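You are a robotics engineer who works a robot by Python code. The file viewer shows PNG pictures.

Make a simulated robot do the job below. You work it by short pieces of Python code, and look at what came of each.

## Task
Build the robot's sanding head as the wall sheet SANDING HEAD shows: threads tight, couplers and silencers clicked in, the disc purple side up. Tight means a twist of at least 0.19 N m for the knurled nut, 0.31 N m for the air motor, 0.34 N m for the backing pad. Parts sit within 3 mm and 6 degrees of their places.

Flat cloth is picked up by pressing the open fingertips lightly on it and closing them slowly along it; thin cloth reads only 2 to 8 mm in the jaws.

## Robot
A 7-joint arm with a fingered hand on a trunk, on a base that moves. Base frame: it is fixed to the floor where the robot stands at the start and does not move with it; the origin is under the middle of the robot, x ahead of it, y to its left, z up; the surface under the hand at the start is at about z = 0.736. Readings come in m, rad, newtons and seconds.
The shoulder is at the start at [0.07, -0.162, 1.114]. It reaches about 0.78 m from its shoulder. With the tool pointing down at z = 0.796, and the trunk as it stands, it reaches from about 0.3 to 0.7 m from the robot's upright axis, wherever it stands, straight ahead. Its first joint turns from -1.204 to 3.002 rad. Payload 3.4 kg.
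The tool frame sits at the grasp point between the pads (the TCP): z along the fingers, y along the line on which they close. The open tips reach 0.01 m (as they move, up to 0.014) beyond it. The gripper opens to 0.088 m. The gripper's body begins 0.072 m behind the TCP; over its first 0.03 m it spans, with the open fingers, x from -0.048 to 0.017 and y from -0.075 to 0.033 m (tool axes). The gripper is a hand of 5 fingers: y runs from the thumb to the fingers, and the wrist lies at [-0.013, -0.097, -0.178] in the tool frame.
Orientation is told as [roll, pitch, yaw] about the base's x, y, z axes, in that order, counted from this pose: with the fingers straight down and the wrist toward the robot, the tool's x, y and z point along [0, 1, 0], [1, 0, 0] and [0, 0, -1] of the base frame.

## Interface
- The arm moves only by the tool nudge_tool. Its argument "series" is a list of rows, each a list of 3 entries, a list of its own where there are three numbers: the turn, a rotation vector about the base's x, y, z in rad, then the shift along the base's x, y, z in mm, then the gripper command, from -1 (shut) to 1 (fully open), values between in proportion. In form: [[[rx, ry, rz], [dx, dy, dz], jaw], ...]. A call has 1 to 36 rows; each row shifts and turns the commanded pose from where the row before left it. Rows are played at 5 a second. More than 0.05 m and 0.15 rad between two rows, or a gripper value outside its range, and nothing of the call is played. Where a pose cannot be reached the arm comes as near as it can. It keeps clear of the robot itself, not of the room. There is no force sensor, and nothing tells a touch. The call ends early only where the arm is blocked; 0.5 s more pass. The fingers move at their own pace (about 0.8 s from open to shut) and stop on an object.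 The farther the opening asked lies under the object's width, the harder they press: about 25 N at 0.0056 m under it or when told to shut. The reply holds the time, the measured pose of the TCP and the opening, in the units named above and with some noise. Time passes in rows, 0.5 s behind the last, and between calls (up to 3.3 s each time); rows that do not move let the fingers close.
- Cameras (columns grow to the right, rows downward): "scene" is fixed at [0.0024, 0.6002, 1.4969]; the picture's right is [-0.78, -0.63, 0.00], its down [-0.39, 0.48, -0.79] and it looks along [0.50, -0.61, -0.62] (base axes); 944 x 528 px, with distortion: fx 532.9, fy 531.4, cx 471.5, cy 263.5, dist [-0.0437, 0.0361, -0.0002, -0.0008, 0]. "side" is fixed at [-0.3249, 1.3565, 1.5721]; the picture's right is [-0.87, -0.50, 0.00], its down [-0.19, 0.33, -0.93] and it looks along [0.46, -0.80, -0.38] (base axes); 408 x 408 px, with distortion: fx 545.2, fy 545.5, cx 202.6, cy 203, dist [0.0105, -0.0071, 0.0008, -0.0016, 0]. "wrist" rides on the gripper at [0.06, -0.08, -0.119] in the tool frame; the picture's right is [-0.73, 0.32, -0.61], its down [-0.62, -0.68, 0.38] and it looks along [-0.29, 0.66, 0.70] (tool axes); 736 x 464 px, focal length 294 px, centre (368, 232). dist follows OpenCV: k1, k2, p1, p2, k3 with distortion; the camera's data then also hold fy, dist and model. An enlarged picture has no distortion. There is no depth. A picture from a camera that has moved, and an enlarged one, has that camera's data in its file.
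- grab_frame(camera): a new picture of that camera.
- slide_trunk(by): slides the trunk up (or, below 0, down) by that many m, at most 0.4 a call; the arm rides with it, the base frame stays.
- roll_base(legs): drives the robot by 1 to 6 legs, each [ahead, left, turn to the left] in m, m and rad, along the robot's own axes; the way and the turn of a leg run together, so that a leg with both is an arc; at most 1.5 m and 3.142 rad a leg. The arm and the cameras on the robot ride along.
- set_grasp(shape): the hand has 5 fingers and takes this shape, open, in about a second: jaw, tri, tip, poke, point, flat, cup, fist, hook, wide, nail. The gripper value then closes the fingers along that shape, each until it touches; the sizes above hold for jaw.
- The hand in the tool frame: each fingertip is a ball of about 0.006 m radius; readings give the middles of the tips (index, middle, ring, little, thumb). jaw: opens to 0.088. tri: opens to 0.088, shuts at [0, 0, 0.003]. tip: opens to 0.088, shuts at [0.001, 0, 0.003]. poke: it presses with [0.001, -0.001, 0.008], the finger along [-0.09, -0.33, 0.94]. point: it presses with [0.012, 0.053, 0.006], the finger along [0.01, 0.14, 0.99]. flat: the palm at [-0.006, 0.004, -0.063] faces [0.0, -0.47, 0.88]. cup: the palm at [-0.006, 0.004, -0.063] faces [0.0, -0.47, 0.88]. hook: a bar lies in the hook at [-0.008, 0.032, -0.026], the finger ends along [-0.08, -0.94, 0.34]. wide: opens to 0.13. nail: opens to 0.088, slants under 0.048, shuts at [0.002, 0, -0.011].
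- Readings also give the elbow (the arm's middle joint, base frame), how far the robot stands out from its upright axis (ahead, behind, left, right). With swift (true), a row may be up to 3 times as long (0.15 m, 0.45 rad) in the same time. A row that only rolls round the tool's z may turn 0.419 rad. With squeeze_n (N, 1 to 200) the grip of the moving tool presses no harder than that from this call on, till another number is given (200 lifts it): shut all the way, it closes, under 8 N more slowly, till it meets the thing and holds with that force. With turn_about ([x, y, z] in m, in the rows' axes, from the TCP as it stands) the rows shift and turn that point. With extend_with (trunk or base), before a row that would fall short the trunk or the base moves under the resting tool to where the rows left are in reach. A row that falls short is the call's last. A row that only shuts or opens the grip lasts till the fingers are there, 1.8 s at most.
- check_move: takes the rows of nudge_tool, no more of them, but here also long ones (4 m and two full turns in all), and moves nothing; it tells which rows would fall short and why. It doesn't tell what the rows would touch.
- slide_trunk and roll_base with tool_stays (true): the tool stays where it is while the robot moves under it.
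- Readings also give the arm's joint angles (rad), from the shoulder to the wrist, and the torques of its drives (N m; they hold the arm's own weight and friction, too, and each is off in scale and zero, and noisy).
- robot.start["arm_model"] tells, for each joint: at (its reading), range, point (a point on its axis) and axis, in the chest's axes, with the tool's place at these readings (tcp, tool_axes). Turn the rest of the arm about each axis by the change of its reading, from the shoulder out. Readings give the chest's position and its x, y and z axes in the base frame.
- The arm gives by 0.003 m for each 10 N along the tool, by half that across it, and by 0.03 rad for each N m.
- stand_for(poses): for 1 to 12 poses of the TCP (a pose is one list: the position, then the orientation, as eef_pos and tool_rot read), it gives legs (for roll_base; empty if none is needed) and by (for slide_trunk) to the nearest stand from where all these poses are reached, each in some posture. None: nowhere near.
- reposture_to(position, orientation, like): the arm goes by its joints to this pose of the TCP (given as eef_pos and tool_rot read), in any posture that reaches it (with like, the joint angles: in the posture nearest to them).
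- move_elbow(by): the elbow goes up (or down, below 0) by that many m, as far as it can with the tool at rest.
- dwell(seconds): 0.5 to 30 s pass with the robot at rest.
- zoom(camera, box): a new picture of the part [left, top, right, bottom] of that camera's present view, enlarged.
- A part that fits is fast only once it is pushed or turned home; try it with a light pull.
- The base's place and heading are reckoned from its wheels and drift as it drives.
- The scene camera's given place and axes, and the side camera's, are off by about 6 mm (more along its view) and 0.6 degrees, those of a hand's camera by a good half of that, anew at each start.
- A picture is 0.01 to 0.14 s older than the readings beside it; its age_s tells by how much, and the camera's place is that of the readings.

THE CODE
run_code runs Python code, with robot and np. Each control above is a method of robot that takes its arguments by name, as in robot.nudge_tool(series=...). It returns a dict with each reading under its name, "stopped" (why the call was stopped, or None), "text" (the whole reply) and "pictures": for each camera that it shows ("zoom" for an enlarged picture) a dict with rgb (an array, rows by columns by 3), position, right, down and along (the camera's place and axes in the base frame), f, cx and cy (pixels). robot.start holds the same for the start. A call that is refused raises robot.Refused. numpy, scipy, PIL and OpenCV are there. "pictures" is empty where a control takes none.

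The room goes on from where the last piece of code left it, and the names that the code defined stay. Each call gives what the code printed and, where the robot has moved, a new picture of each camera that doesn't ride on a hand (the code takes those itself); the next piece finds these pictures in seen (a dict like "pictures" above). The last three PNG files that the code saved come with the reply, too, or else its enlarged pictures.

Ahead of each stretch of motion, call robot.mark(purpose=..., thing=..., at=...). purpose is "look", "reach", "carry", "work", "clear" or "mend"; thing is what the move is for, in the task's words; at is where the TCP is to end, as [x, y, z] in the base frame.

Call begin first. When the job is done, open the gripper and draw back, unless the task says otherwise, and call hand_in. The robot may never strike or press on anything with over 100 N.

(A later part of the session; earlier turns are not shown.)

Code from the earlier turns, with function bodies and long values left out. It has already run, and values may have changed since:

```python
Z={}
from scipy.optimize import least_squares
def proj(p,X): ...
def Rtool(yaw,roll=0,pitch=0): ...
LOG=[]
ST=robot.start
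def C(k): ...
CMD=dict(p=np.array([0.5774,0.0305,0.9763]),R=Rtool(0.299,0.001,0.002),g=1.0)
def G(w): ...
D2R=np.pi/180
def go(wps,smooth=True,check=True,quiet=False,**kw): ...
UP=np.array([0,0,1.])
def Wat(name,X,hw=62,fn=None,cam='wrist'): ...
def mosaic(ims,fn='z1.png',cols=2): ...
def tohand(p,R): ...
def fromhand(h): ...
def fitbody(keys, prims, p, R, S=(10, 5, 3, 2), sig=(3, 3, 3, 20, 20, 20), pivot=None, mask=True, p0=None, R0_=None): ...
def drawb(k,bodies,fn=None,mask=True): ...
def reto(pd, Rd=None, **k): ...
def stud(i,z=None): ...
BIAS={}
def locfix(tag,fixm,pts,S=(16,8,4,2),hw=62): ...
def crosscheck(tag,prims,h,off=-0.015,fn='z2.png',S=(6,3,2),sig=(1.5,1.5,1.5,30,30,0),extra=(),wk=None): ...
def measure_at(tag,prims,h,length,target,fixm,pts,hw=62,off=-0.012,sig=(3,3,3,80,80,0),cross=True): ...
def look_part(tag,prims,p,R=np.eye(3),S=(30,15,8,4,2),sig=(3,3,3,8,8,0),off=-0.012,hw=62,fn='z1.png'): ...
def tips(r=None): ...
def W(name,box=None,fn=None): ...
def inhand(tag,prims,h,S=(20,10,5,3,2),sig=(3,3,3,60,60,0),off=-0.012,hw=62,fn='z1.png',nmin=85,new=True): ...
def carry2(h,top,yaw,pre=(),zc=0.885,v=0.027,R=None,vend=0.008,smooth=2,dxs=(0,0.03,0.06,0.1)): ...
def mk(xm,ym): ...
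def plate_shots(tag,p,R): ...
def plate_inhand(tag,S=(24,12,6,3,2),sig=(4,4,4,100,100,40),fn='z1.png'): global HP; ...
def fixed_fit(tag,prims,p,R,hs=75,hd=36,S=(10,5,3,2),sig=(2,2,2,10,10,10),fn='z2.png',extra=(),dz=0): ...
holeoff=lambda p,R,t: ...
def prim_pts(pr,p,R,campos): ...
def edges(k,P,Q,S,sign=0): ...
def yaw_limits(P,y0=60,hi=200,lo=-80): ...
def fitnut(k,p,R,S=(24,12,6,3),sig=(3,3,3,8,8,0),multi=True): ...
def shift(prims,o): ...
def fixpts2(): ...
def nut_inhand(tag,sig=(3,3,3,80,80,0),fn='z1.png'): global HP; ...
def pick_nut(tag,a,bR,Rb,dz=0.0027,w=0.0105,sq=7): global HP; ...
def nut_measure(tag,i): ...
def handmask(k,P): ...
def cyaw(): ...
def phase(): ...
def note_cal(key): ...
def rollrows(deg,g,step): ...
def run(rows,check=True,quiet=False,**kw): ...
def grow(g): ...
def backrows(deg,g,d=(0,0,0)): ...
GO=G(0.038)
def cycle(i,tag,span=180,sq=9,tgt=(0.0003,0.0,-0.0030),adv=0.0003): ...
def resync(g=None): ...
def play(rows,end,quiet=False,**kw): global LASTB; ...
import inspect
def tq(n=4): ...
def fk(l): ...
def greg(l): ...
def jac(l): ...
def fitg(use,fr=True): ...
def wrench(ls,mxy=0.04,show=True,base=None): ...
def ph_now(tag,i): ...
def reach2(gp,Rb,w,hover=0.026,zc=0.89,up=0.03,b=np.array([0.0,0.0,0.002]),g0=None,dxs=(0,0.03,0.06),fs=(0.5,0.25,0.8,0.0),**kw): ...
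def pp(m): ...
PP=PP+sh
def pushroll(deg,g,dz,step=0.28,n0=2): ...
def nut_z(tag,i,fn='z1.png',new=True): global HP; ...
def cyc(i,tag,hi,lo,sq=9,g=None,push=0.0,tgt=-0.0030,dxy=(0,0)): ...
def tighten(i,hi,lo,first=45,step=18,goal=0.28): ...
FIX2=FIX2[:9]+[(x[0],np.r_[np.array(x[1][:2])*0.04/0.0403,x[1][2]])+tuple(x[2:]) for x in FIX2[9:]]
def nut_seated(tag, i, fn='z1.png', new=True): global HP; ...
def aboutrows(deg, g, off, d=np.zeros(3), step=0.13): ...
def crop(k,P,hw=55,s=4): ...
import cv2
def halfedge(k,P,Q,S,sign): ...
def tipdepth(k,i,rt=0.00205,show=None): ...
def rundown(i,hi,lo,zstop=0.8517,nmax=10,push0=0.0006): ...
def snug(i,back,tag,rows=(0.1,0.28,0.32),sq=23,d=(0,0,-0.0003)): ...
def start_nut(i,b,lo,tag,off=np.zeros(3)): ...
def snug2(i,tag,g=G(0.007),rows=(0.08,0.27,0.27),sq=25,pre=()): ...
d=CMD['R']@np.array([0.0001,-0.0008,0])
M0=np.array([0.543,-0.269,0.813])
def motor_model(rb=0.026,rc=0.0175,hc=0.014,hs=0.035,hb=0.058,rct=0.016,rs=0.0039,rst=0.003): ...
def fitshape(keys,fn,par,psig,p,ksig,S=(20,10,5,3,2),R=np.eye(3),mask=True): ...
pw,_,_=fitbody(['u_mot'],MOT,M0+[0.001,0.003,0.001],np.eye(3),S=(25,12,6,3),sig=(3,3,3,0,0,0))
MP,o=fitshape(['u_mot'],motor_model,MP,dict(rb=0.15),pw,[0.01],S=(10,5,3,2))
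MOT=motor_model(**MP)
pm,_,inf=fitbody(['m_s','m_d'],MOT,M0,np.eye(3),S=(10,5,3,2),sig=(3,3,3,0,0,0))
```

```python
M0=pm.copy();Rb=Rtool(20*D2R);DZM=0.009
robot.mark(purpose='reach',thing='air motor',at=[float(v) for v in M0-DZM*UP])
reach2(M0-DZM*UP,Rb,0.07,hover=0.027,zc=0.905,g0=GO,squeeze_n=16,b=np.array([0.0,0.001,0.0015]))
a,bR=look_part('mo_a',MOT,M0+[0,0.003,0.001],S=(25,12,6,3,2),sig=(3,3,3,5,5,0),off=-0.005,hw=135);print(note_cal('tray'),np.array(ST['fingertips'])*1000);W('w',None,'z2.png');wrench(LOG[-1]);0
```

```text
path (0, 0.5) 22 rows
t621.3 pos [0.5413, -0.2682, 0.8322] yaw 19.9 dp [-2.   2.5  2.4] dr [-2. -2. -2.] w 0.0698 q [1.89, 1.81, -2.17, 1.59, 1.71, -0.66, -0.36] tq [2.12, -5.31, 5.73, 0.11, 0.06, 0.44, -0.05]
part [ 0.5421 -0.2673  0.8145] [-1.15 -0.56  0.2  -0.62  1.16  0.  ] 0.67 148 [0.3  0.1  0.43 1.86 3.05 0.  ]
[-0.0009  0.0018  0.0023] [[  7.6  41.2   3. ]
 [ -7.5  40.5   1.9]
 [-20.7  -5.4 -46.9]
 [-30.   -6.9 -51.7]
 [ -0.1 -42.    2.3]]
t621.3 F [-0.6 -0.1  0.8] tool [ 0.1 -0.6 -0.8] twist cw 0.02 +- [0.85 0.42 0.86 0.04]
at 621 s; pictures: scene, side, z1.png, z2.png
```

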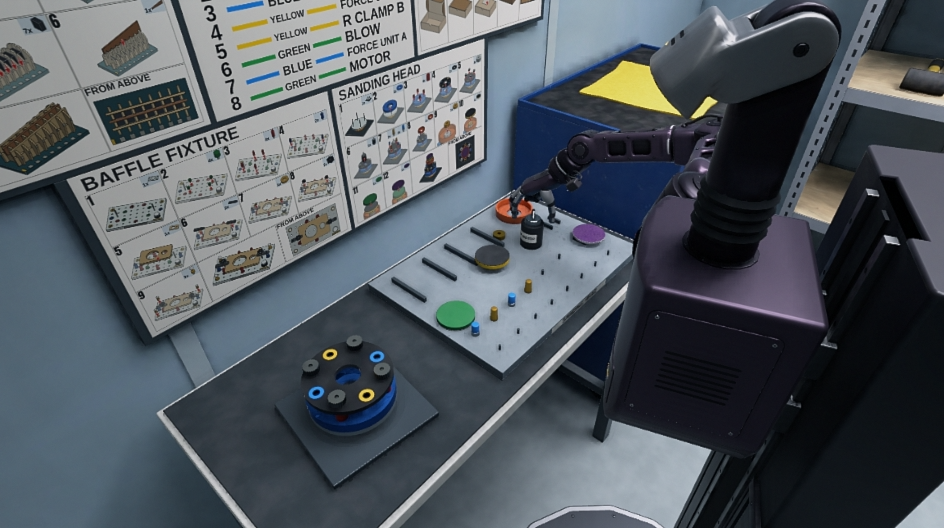

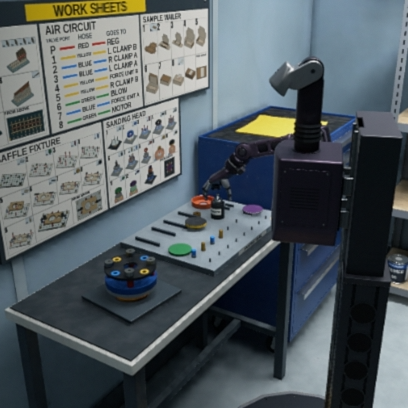

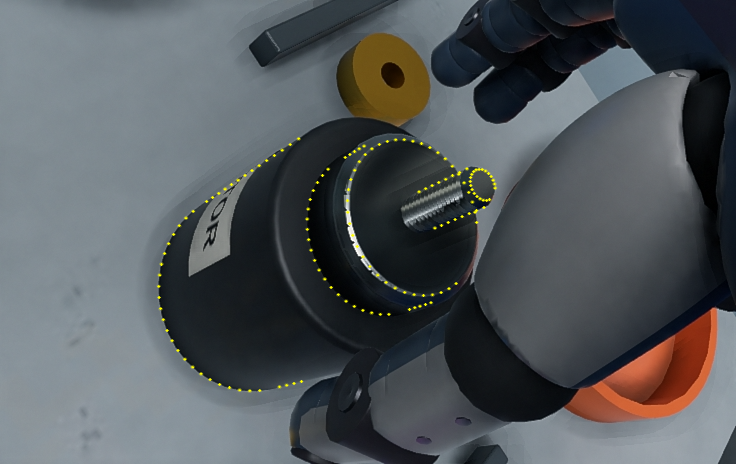

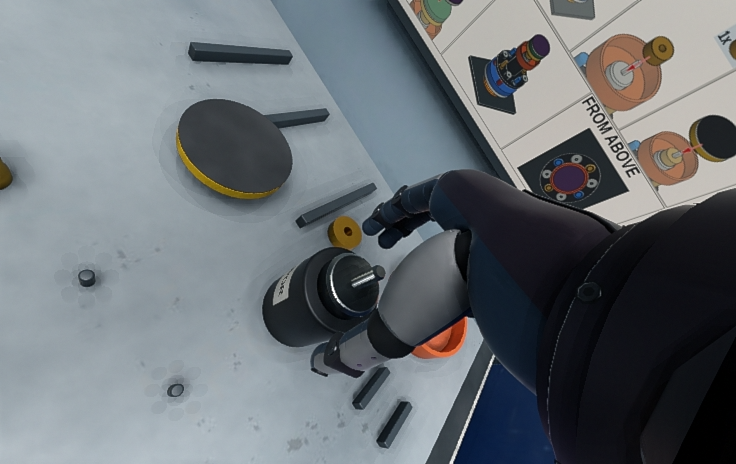

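```python
W('sheet_e',[570,15,736,120]);W('sheet_f',[610,105,736,195]);Wat('pad_c',np.array([0.565,-0.148,0.777]),105)
mosaic([drawb(k,[]) for k in ['sheet_e','sheet_f','pad_c']],'z2.png')
TGM=np.array([0.0002,0.0006,-DZM]);go([reto(a-Rb@TGM,Rb,v=0.012)],quiet=True)
HP=inhand('mo_b',MOT,(TGM.copy(),Rb.T),sig=(3,3,3,5,5,0),off=-0.012,hw=150,nmin=40);wrench(LOG[-1]);0
```

```text
in hand [  0.3  -1.8 -11. ] axis [ 3. -3.] world [ 0.5415 -0.2655  0.8157] [ 0. -2.] 59 82
t623.1 F [ 0.4  0.2 -0.2] tool [0.  0.4 0.2] twist cw 0.02 +- [0.94 0.46 1.06 0.05]
at 623 s; pictures: scene, side, z2.png, z1.png
```

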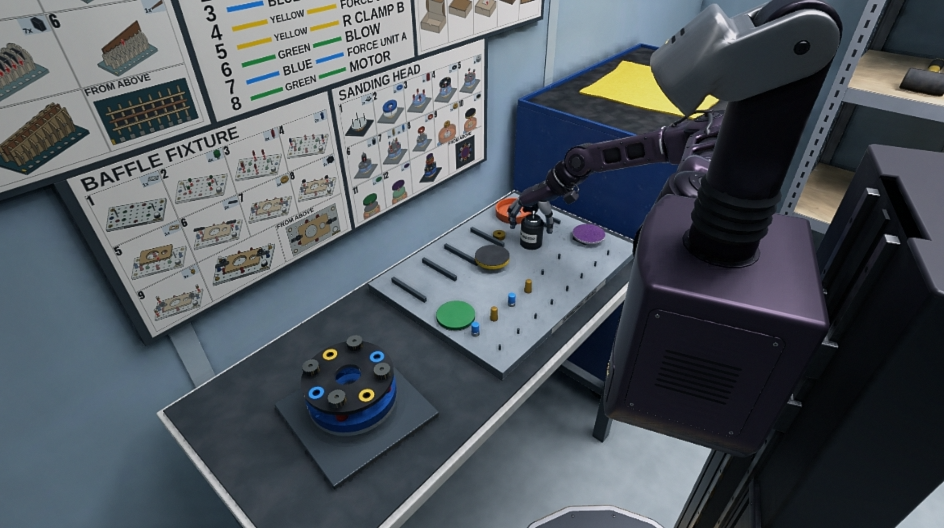

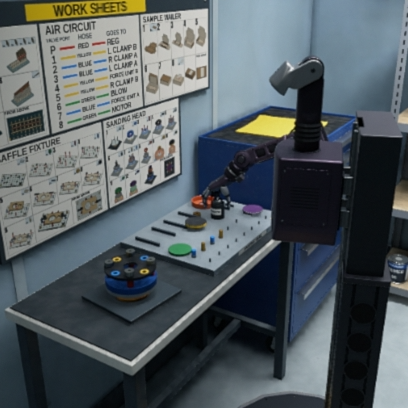

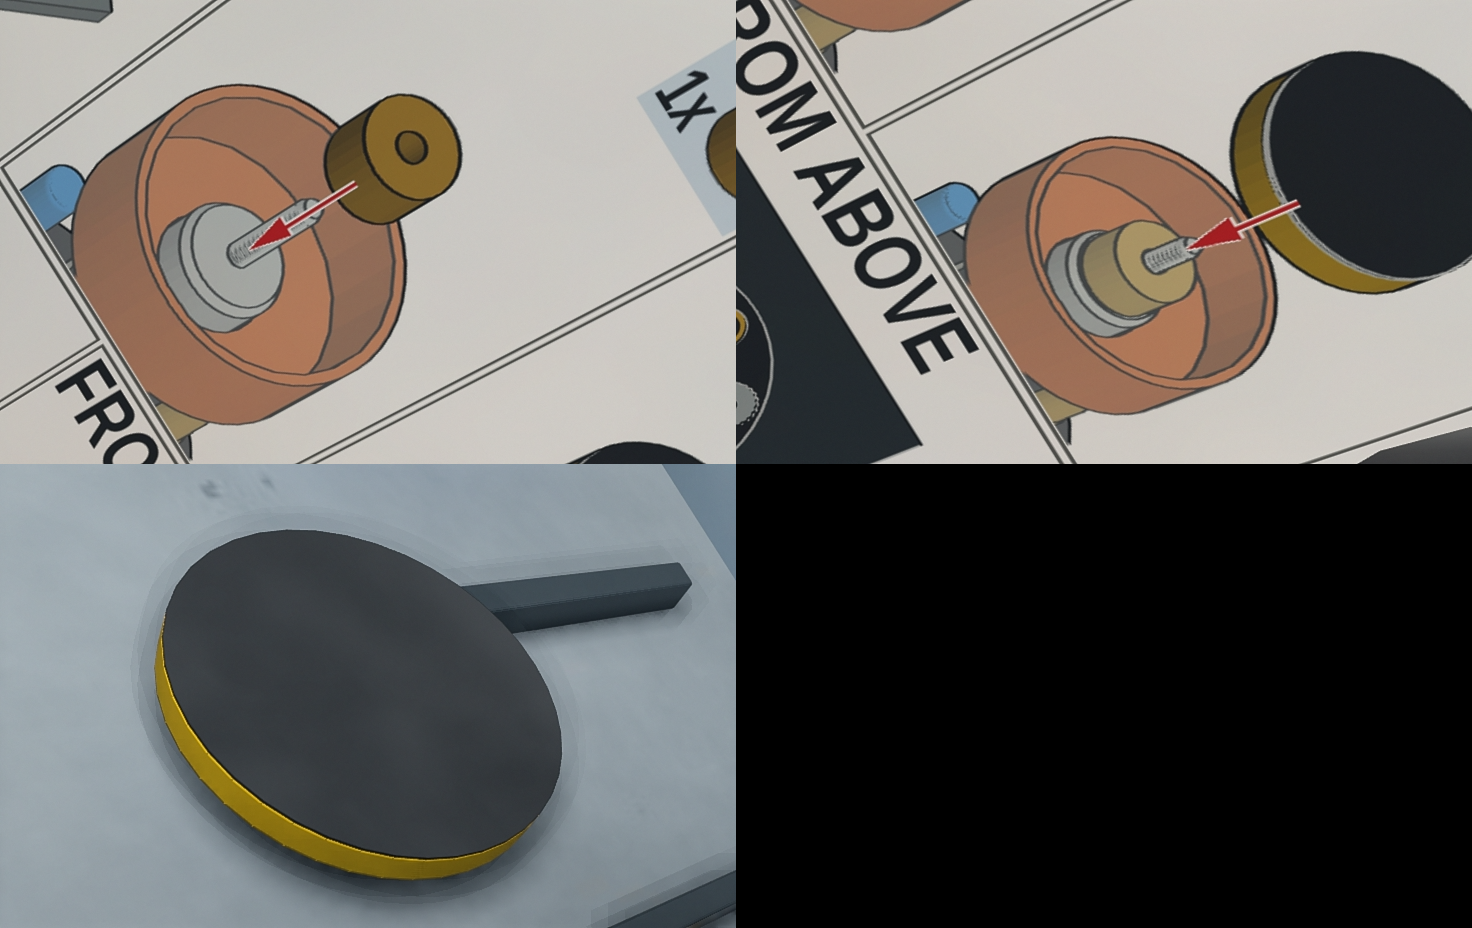

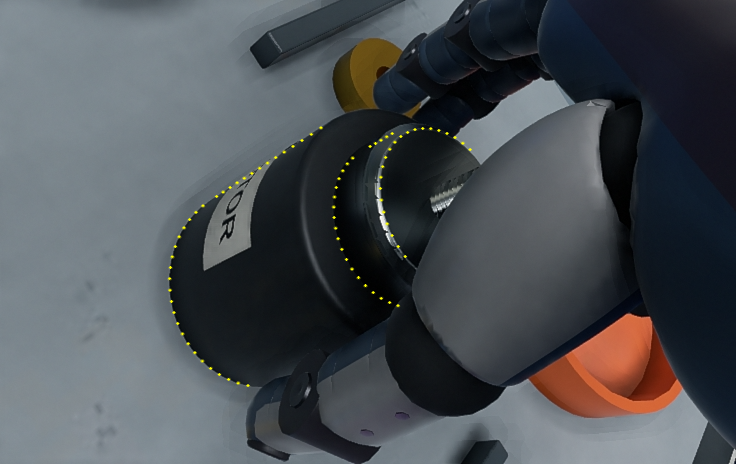

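```python
GM=G(0.037)
go([dict(p=CMD['p']+Rb@np.array([0,-0.0013,0]),n=1),dict(g=GM,n=1)],smooth=False,check=False,squeeze_n=15,quiet=True);print(ST['width'],tips());wrench(LOG[-1])
HP=inhand('mo_c',MOT,(HP[0]+[0,0.0013,0],HP[1]),sig=(3,3,1,8,8,0),off=-0.012,hw=150,nmin=40)
robot.mark(purpose='carry',thing='air motor',at=[float(PP[0]),float(PP[1]),0.89])
go([dict(p=CMD['p']+0.032*UP,v=0.007)]);print(tips());wrench(LOG[-1])
HP=inhand('mo_d',MOT,HP,sig=(3,3,2,50,50,0),off=-0.012,hw=150,nmin=40);p,R=fromhand(HP)
Wat('m_s',p-0.03*UP,44,cam='scene');Wat('m_d',p-0.03*UP,26,cam='side');drawb('m_s',[(MOT,p,R)],'z2.png');drawb('m_d',[(MOT,p,R)],'z3.png');0
```

```text
0.0442 [[7.5, 26.2, 2.8], [-6.7, 28.2, 3.3], [-0.5, -29.6, 2.8]]
t624.6 F [ 1.   0.1 -0.6] tool [-0.2  1.   0.6] twist cw 0.06 +- [0.93 0.46 1.05 0.05]
in hand [ -0.4  -0.5 -10.8] axis [ 2. -3.] world [ 0.5427 -0.2661  0.8147] [ 2. -3.] 57 82
t626.3 pos [0.5433, -0.2655, 0.8364] yaw 19.9 dp [1.9 4.4 1.2] dr [-2. -4. -4.] w 0.0435 q [1.8, 1.8, -2.1, 1.61, 1.72, -0.64, -0.35] tq [3.03, -3.93, 7.59, 0.19, 0.16, 1.0, 0.0]
[[7.5, 26.2, 2.8], [-6.7, 28.2, 3.3], [-0.5, -29.6, 2.8]]
t626.3 F [ 0.3 -0.2  5. ] tool [-0.3  0.2 -5. ] twist cw 0.05 +- [0.85 0.43 0.87 0.04]
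in hand [-0.7 -0.5 -9.5] axis [13. -1.] world [ 0.543  -0.2674  0.8459] [  4. -12.] 60 82
at 626 s; pictures: scene, side, z1.png, z2.png, z3.png
```

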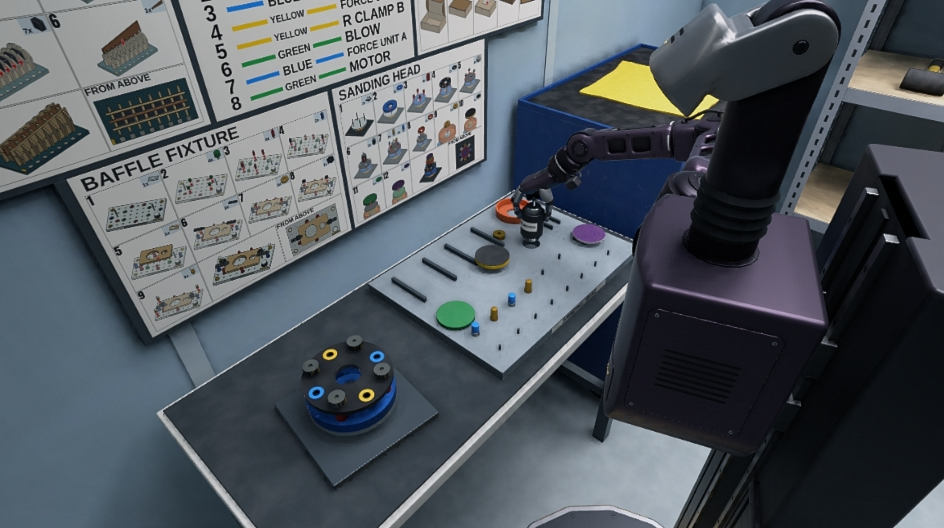

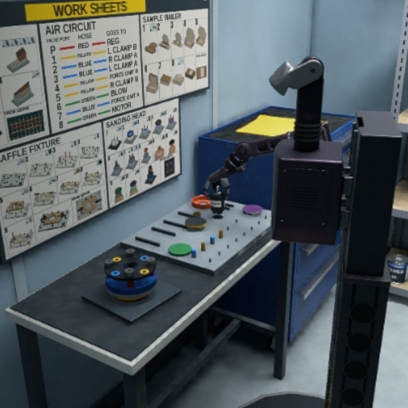

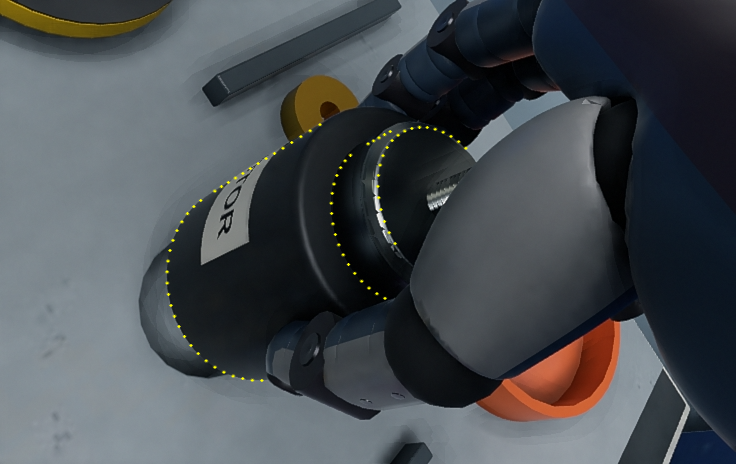

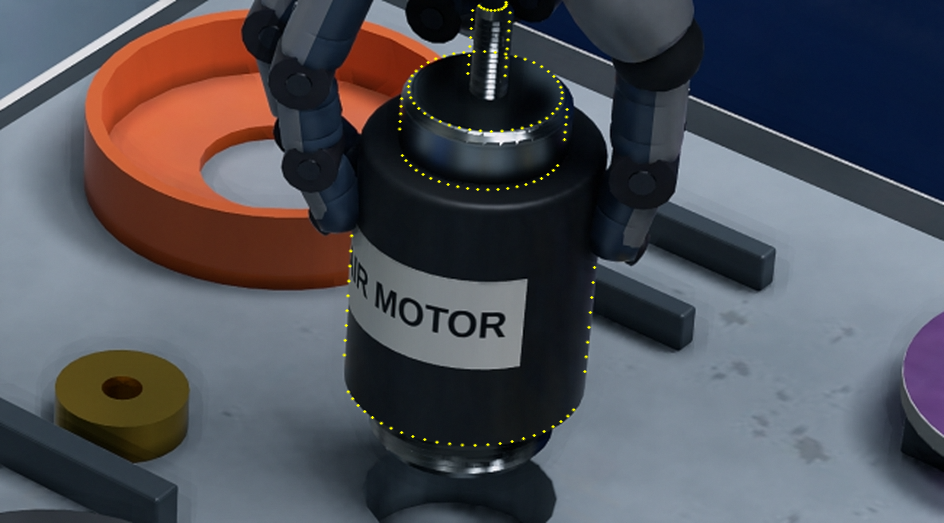

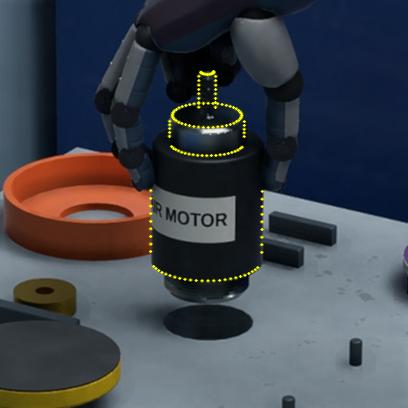

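```python
def motor2(lb=0.0143,rbo=0.0195,rbt=0.018):
    hb=MP['hb'];return MOT+[('s',(0,0),rbo,-hb-lb+0.003,-hb-0.006,4),('n',(0,0,-hb-lb),rbt,np.arange(-50,51,6))]
Wat('m_s',p-0.055*UP,36,cam='scene');Wat('m_d',p-0.045*UP,22,cam='side')
pm2,Rm2,inf=fitbody(['m_s','m_d'],MOT,p,R,S=(10,5,3,2),sig=(3,3,3,10,10,0));print(pm2-p,inf)
BP,o=fitshape(['m_s','m_d'],motor2,dict(lb=0.0143,rbo=0.0195,rbt=0.018),dict(lb=2),pm2,[0.3,0.3],S=(6,4,2),R=Rm2,mask=False)
drawb('m_s',[(o[0][0],o[0][1],Rm2)],'z2.png');drawb('m_d',[(o[1][0],o[1][1],Rm2)],'z3.png')
go([dict(p=CMD['p']+np.array([0,0.012,0.05]),v=0.02,w=0.11,yaw=28)],squeeze_n=20);print(tips());wrench(LOG[-1])
HP=inhand('mo_e',MOT,HP,sig=(3,3,2,50,50,0),off=-0.012,hw=150,nmin=40)
```

```text
[ 0.0004 -0.0018 -0.0012] {'q': 0.66, 'n': 211, 'y': array([ 0.41, -1.79, -1.24,  9.76, -1.75,  0.  ]), 'sd': array([0.32, 0.56, 0.35, 5.39, 3.45, 0.  ])}
{'lb': np.float64(14.14), 'rbo': np.float64(19.86), 'rbt': np.float64(17.69)} p [ 0.5431 -0.2687  0.845 ] off [ 0.  -0.   0.1 -0.   0.  -0.1] q 0.68
t627.6 pos [0.5413, -0.2546, 0.8862] yaw 28.1 dp [-0.1  3.3  1. ] dr [0. 1. 1.] w 0.0416 q [1.83, 1.82, -1.91, 1.63, 1.78, -0.89, -0.47] tq [3.13, -6.23, 7.68, -0.22, 0.34, 0.93, -0.01]
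[[7.3, 27.0, 3.1], [-6.7, 28.2, 3.3], [-0.5, -30.1, 1.7]]
t627.6 F [ 0.6 -0.3  4.6] tool [-0.5  0.4 -4.6] twist cw 0.04 +- [0.72 0.41 0.67 0.04]
in hand [-1.1  0.  -9.2] axis [ 14. -10.] world [ 0.5423 -0.2539  0.8954] [ 14. -12.] 60 82
at 628 s; pictures: scene, side, z2.png, z3.png, z1.png
```

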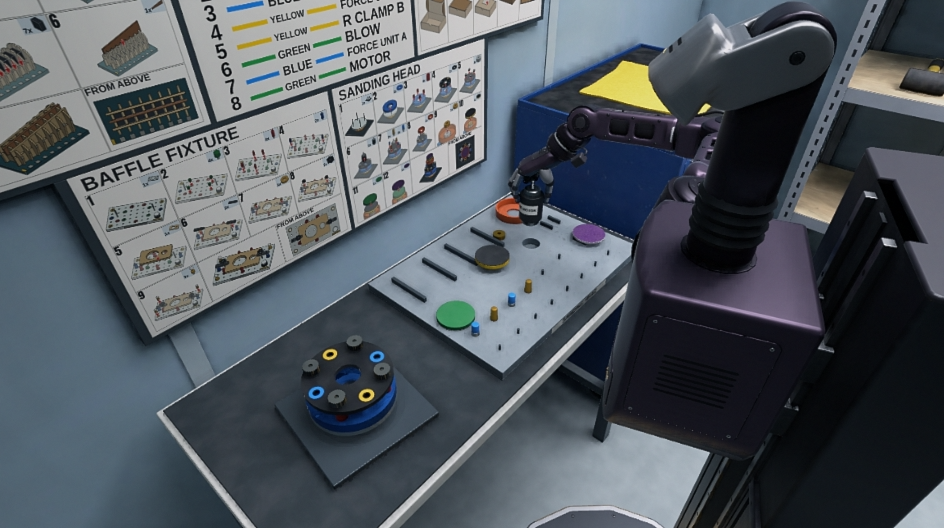

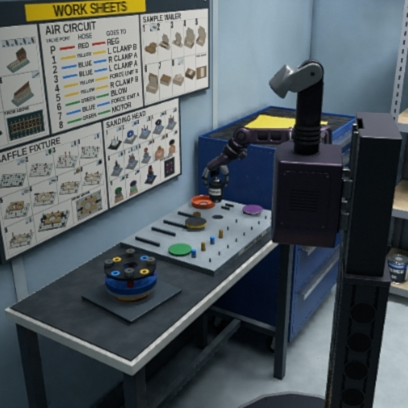

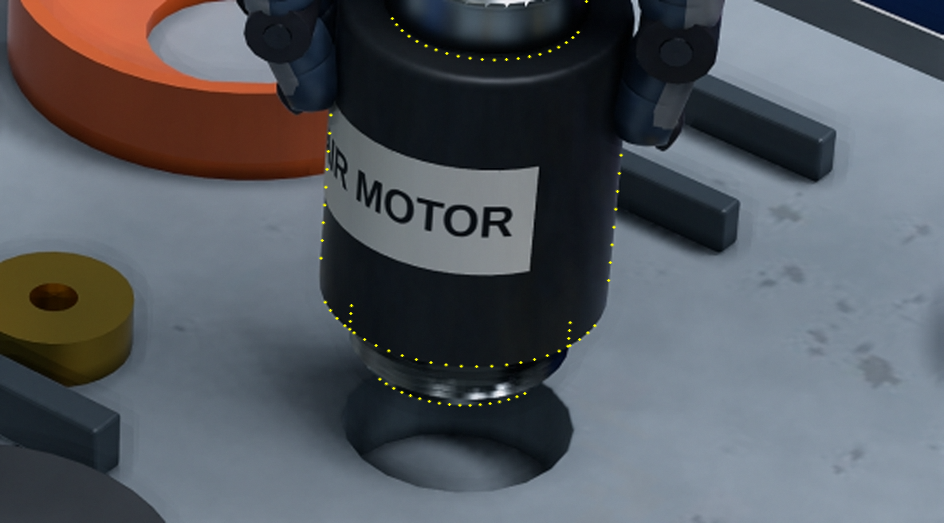

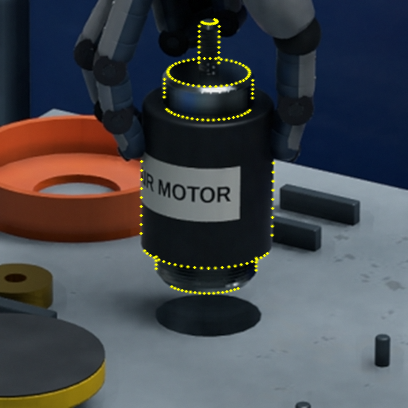

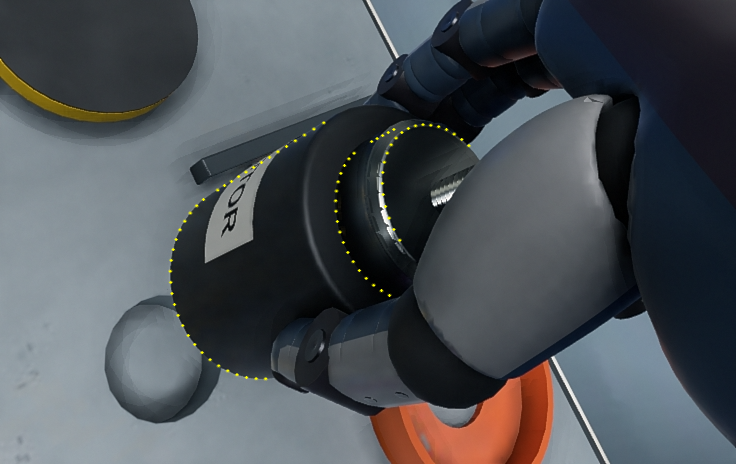

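```python
MOT2=motor2(**BP);LM=MP['hb']+BP['lb'];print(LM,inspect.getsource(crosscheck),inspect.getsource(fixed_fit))
BIAS['fix']=np.array([0.002,0.0045,0.0])
carry2(HP,PP+(LM+0.006)*UP,145,R=Rtool(145*D2R),zc=0.936,v=0.03,dxs=(0,-0.03,0.03));print(tips());wrench(LOG[-1])
HP,b,ax,b2,ax2=measure_at('mo_f',MOT2,HP,LM,PP,FIX2,fixpts2(),hw=150,sig=(3,3,2,50,50,0));print(note_cal('fix'))
```

```text
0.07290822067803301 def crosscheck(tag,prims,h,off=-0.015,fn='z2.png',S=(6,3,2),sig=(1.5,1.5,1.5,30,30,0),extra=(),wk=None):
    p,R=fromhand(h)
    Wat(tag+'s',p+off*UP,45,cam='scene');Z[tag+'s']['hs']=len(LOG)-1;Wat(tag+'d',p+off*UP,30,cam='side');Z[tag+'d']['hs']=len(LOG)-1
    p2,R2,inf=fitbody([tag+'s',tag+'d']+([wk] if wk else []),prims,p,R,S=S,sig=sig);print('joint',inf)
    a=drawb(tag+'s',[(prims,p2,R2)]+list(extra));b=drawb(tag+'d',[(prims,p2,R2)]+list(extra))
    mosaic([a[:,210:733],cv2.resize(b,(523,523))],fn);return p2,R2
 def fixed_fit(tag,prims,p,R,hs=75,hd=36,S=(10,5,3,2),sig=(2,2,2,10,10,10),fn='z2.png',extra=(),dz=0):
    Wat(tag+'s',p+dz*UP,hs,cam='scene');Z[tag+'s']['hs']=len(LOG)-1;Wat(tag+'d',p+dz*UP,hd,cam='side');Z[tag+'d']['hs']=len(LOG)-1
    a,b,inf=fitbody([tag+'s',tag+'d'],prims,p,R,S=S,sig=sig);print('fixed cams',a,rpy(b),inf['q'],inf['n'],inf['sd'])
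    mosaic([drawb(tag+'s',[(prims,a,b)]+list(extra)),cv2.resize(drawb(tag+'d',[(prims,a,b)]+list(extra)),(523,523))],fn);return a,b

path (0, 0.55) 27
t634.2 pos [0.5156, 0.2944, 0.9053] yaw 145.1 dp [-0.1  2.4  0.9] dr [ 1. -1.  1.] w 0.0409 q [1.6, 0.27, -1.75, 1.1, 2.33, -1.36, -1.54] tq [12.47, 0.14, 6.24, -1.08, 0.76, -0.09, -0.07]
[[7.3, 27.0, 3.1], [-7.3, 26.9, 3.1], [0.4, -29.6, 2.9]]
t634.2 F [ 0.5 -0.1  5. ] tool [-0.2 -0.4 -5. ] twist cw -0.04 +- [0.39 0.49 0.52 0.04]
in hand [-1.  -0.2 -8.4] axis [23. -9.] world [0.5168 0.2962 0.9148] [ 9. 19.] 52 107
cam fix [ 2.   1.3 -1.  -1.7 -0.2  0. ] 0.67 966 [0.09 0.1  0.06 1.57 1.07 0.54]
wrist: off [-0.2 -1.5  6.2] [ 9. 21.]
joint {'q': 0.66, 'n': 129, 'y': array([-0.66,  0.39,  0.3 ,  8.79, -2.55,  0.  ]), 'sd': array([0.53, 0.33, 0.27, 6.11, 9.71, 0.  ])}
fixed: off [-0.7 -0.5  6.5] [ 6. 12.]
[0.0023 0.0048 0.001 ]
at 634 s; pictures: scene, side, z1.png, z2.png
```

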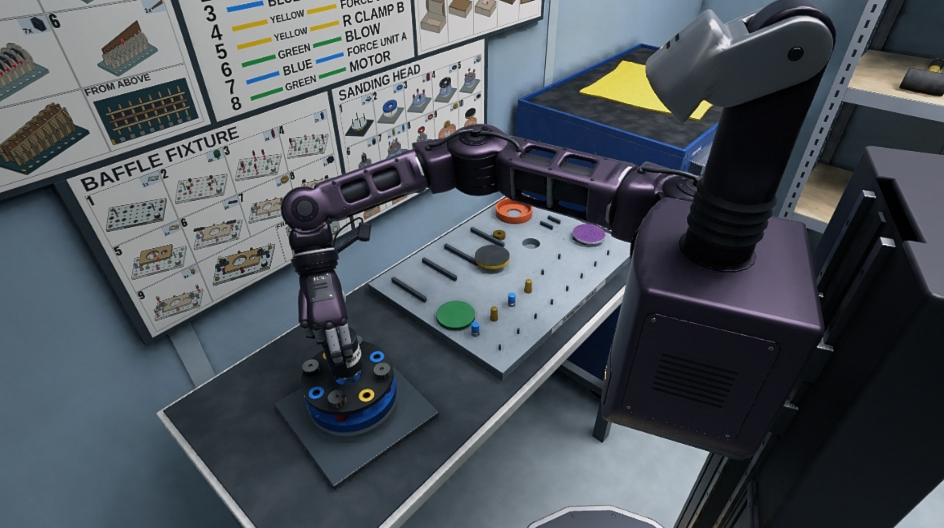

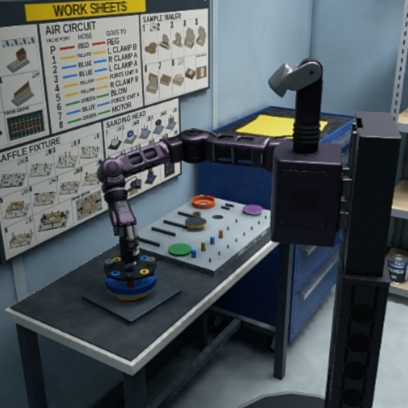

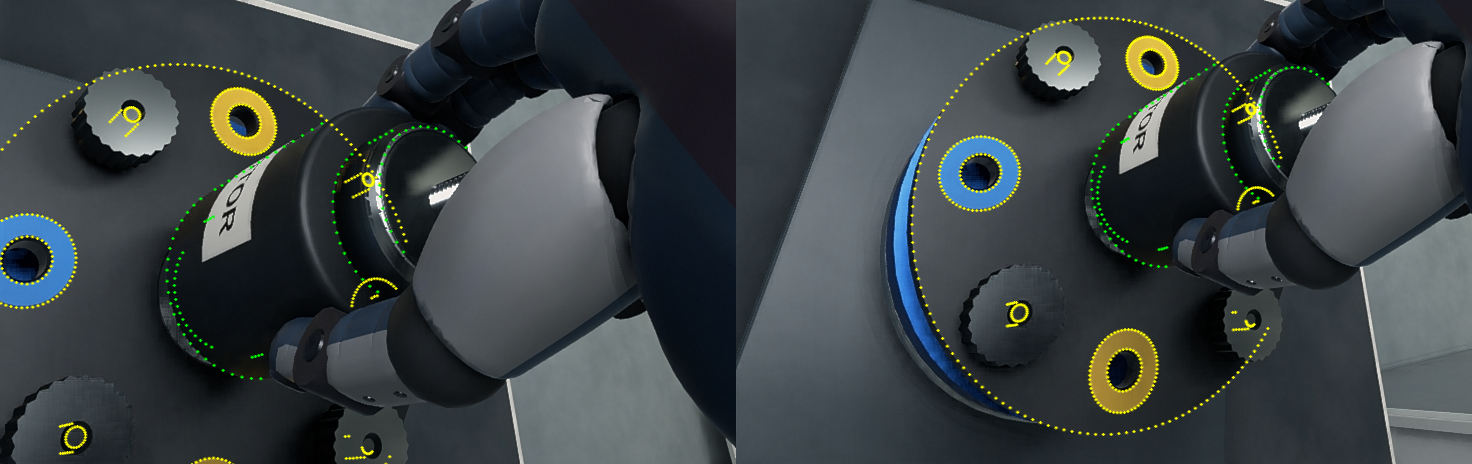

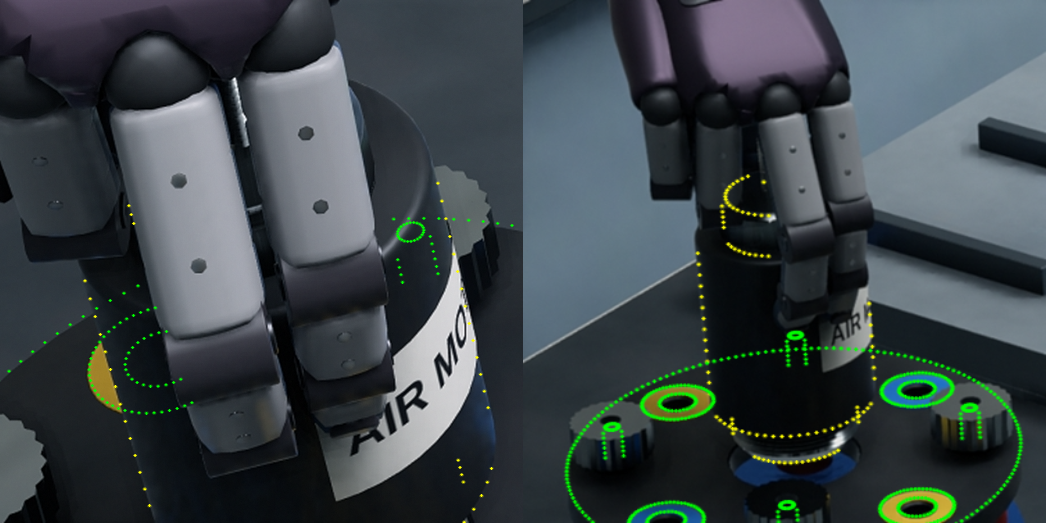

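```python
def mot_z(tag,fn='z1.png',z0=None):
    global HP,MZ
    W('_f');locfix(tag,FIX2,fixpts2());p,R=fromhand(HP)
    if z0 is not None: p=np.r_[PP[:2],z0];R=np.eye(3)
    Wat(tag,p-0.02*UP,135);a,b,inf=fitbody([tag],MOT,p,R,S=(16,8,4,2),sig=(1,1,3,15,15,0) if z0 is None else (0.25,0.25,3,2,2,0));HP=tohand(a,b);MZ=a[2]
    print('motor top %.4f gap %.2f'%(a[2],(a[2]-MP['hb']-PP[2])*1000),'xy',np.round((a-PP)[:2]*1000,1),np.round(b[:2,2]*1000),'hand',np.round(HP[0]*1000,1),inf['q'],inf['n'],tips())
    if fn: drawb(tag,[(MOT,a,b)],fn)
    return a,b
p1=CMD['p']+np.array([0.0004,0.0009,-0.004]);go([dict(p=p1,n=1),dict(p=p1-0.009*UP,v=0.0035)]);wrench(LOG[-1]);mot_z('mo_g');0
```

```text
t635.6 pos [0.517, 0.2959, 0.8929] yaw 145.1 dp [0.9 3.  1.5] dr [2. 1. 1.] w 0.0392 q [1.57, 0.26, -1.75, 1.08, 2.31, -1.35, -1.55] tq [12.53, 0.17, 6.15, -0.55, 0.72, -0.06, -0.03]
t635.6 F [0.3 0.  4.7] tool [-0.2 -0.2 -4.7] twist cw 0.00 +- [0.39 0.49 0.52 0.04]
cam fix [ 1.9  2.3 -1.   1.   0.2  1.6] 0.68 892 [0.07 0.09 0.06 1.6  1.04 0.55]
motor top 0.8994 gap 6.03 xy [1.1 1.4] [10. 28.] hand [-1.1 -0.4 -7.4] 0.71 83 [[7.2, 25.3, 3.5], [-8.0, 26.7, 3.6], [-0.6, -28.8, 1.9]]
at 636 s; pictures: scene, side, z1.png
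```

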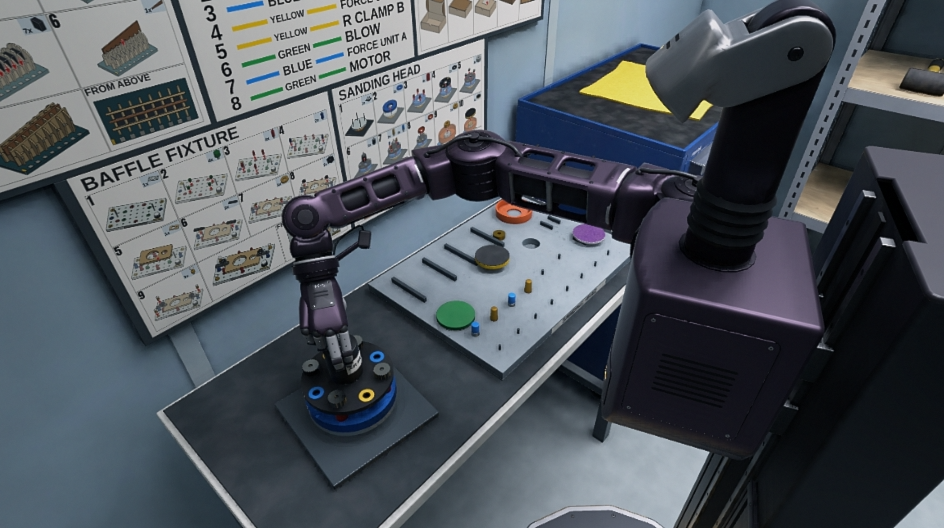

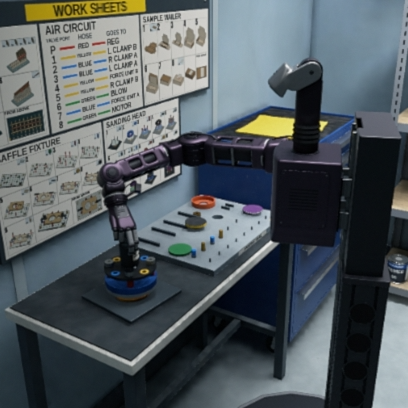

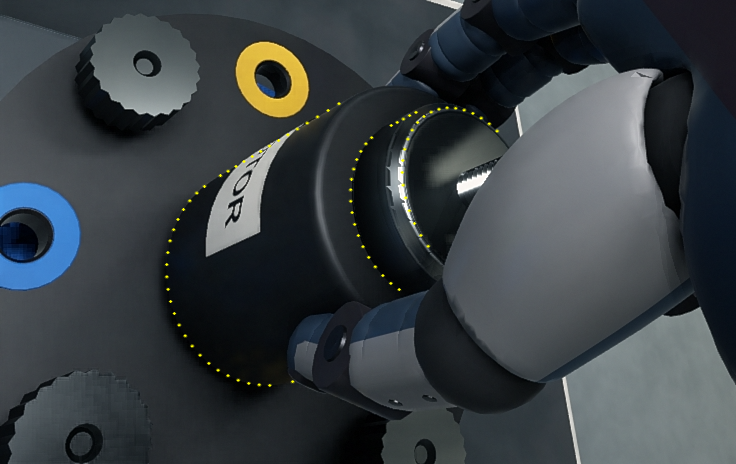

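```python
go([dict(p=CMD['p']+np.array([-0.0003,-0.0004,-0.0035]),n=2)],smooth=False);wrench(LOG[-1]);mot_z('mo_h');0
```

```text
t636.6 pos [0.5156, 0.2963, 0.8906] yaw 145.1 dp [-0.2  3.8  2.7] dr [ 2. -1.  1.] w 0.0408 q [1.56, 0.26, -1.75, 1.09, 2.31, -1.34, -1.55] tq [11.31, -0.16, 4.62, -1.1, 0.31, -0.1, -0.07]
t636.6 F [ 0.7 -0.7  0.9] tool [ 0.2 -1.  -0.9] twist cw -0.00 +- [0.39 0.49 0.52 0.04]
cam fix [ 2.2  2.8 -0.2 -1.8  0.2  1.4] 0.72 864 [0.07 0.08 0.06 1.58 1.03 0.55]
motor top 0.8967 gap 3.32 xy [-0.5  0.7] [-2. 27.] hand [-0.8 -0.4 -6.9] 0.65 82 [[7.2, 25.3, 3.5], [-5.9, 26.2, 2.6], [-0.2, -29.3, 3.0]]
at 637 s; pictures: scene, side, z1.png
```

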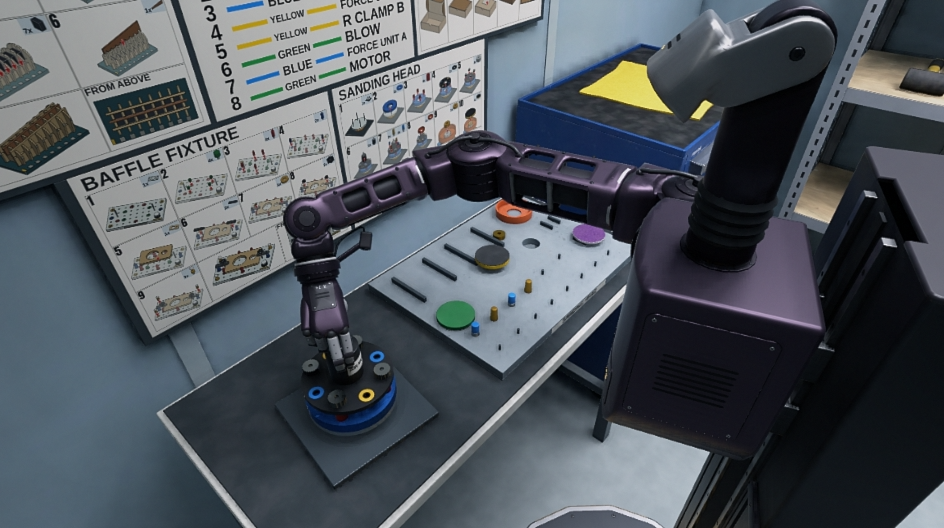

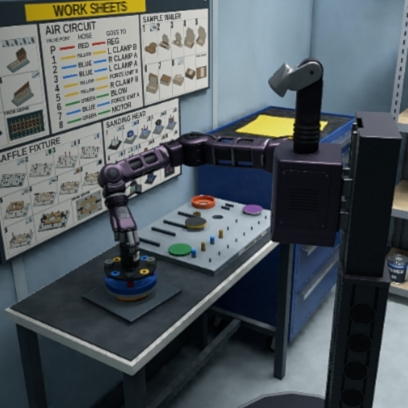

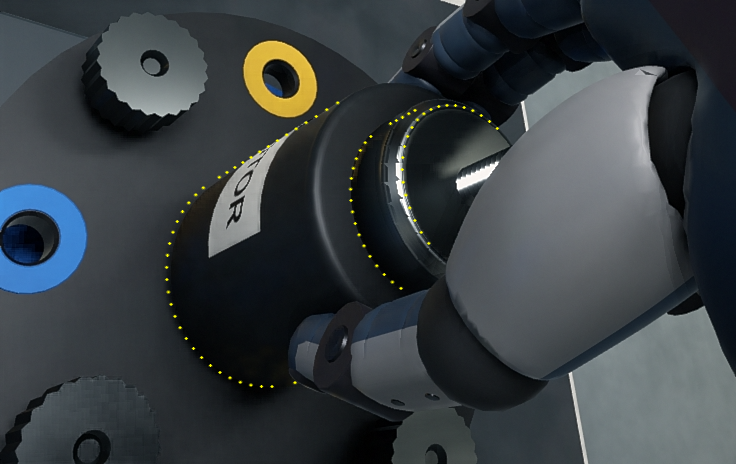

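```python
robot.mark(purpose='work',thing='air motor',at=[float(PP[0]),float(PP[1]),0.886])
def mot_fixed(tag,z0,fn='z2.png'):
    p=np.r_[PP[:2],z0];Wat(tag+'s',p-0.02*UP,52,cam='scene');Z[tag+'s']['hs']=len(LOG)-1;Wat(tag+'d',p-0.025*UP,27,cam='side');Z[tag+'d']['hs']=len(LOG)-1
    a,b,inf=fitbody([tag+'s',tag+'d'],MOT,p,np.eye(3),S=(12,6,3,2),sig=(1,1,3,10,10,0));print('fixed: top %.4f gap %.2f'%(a[2],(a[2]-MP['hb']-PP[2])*1000),np.round((a-PP)[:2]*1000,1),np.round(b[:2,2]*1000),inf['q'],inf['n'],inf['sd'][:3])
    if fn: mosaic([drawb(tag+'s',[(MOT,a,b)])[:,210:733],cv2.resize(drawb(tag+'d',[(MOT,a,b)]),(523,523))],fn)
    return a,b
run(pushroll(10-cyaw(),GM,0.0014));wrench(LOG[-1]);mot_z('mo_i');mot_fixed('mo_i',0.898);0
```

```text
t639.6 pos [0.5166, 0.297, 0.8896] yaw 10.0 dp [0.8 4.5 3.1] dr [ 1. -3.  0.] w 0.0397 q [1.9, 0.22, -2.13, 1.87, 1.06, -1.18, 1.96] tq [8.56, 0.47, 3.39, -0.52, 0.35, -0.56, -0.16]
t639.6 F [-2.7 -3.6 -0.2] tool [-3.  -3.2  0.1] twist cw 0.05 +- [0.46 0.49 0.66 0.04]
cam fix [ 0.3  0.6 -1.   2.4 -0.4  1.7] 0.7 821 [0.08 0.07 0.07 1.08 1.59 0.51]
motor top 0.8968 gap 3.39 xy [ 0.6 -0.2] [ 8. -5.] hand [-0.   0.4 -7.4] 0.85 85 [[7.7, 27.1, 2.6], [-6.7, 26.9, 4.6], [1.3, -28.2, 3.4]]
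fixed: top 0.8970 gap 3.58 [-0.3  0.6] [ 8. -9.] 0.69 263 [0.16 0.12 0.17]
at 640 s; pictures: scene, side, z1.png, z2.png
```

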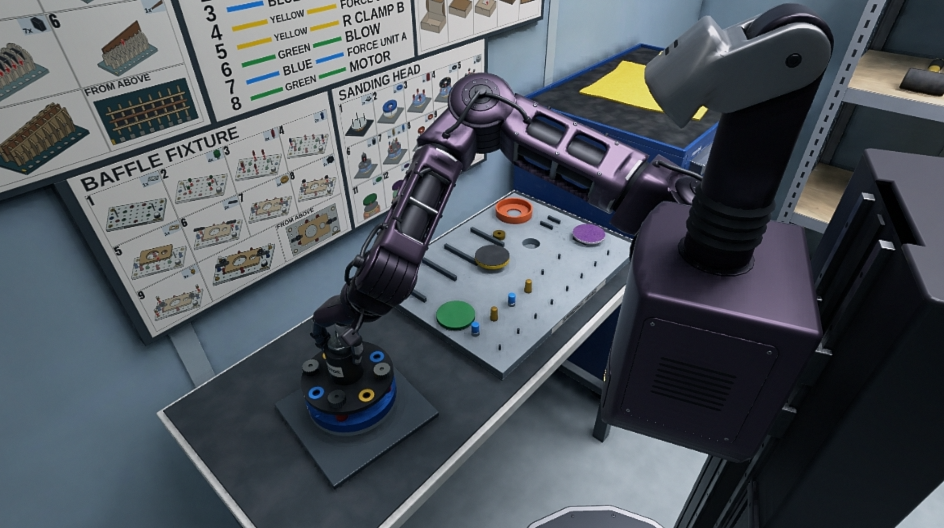

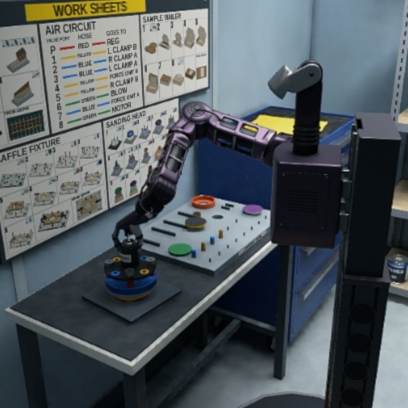

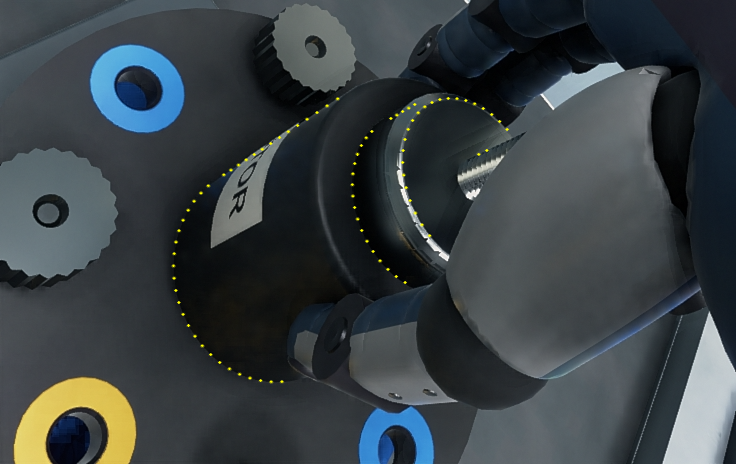

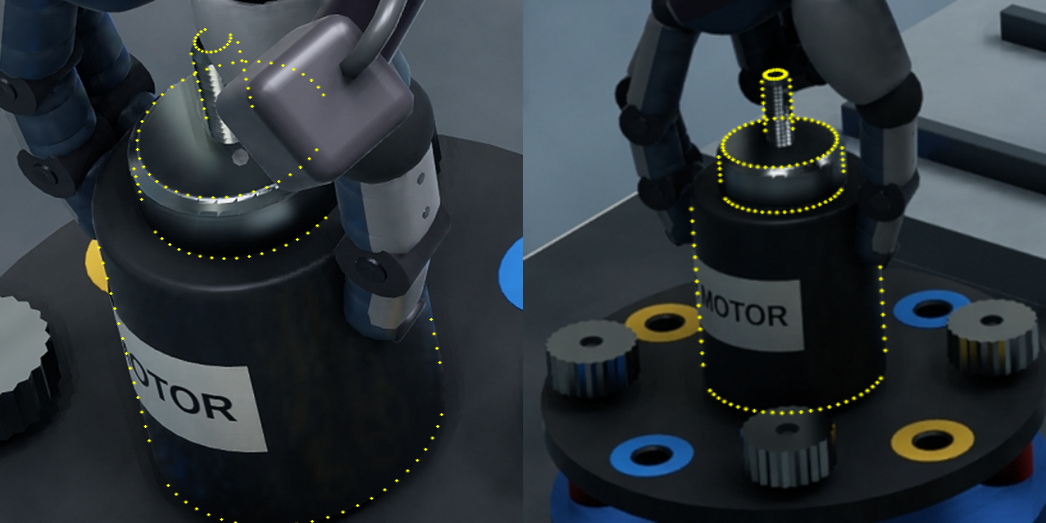

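```python
GMO=G(0.064)
def mcyc(tag,hi=145,lo=-2,sq=14,dz=-0.0006,dxy=(0,0),step=0.28,fn='z2.png'):
    global MZ
    z0=MZ;run(backrows(hi-cyaw(),GMO,(dxy[0],dxy[1],dz))+grow(GM)+rollrows(lo-hi,GM,step),squeeze_n=sq);w=wrench(LOG[-1])
    a,b=mot_fixed(tag,z0-0.0003,fn);MZ=a[2];print('   descent %.2f'%((z0-MZ)*1000),tips());return (z0-MZ)*1000,-w[5]
MZ=0.8970
mcyc('mo_j',dz=-0.0015,dxy=(-0.0004,-0.0004));0
```

```text
t646.2 pos [0.5159, 0.2966, 0.8858] yaw -2.1 dp [0.5 4.5 0.8] dr [-0. -7. -2.] w 0.0428 q [1.89, 0.14, -2.14, 1.82, 1.14, -1.29, 2.14] tq [9.43, 2.14, 3.13, -0.71, 0.45, -1.15, -0.15]
t646.2 F [-2.8 -5.6  2.3] tool [-5.7 -2.6 -2.3] twist cw 0.12 +- [0.44 0.44 0.65 0.04]
fixed: top 0.8964 gap 2.98 [-0.3  0.6] [  7. -10.] 0.71 211 [0.18 0.15 0.19]
   descent 0.60 [[8.2, 29.3, 3.6], [-6.9, 29.2, 4.4], [1.3, -28.2, 3.4]]
at 646 s; pictures: scene, side, z2.png
```

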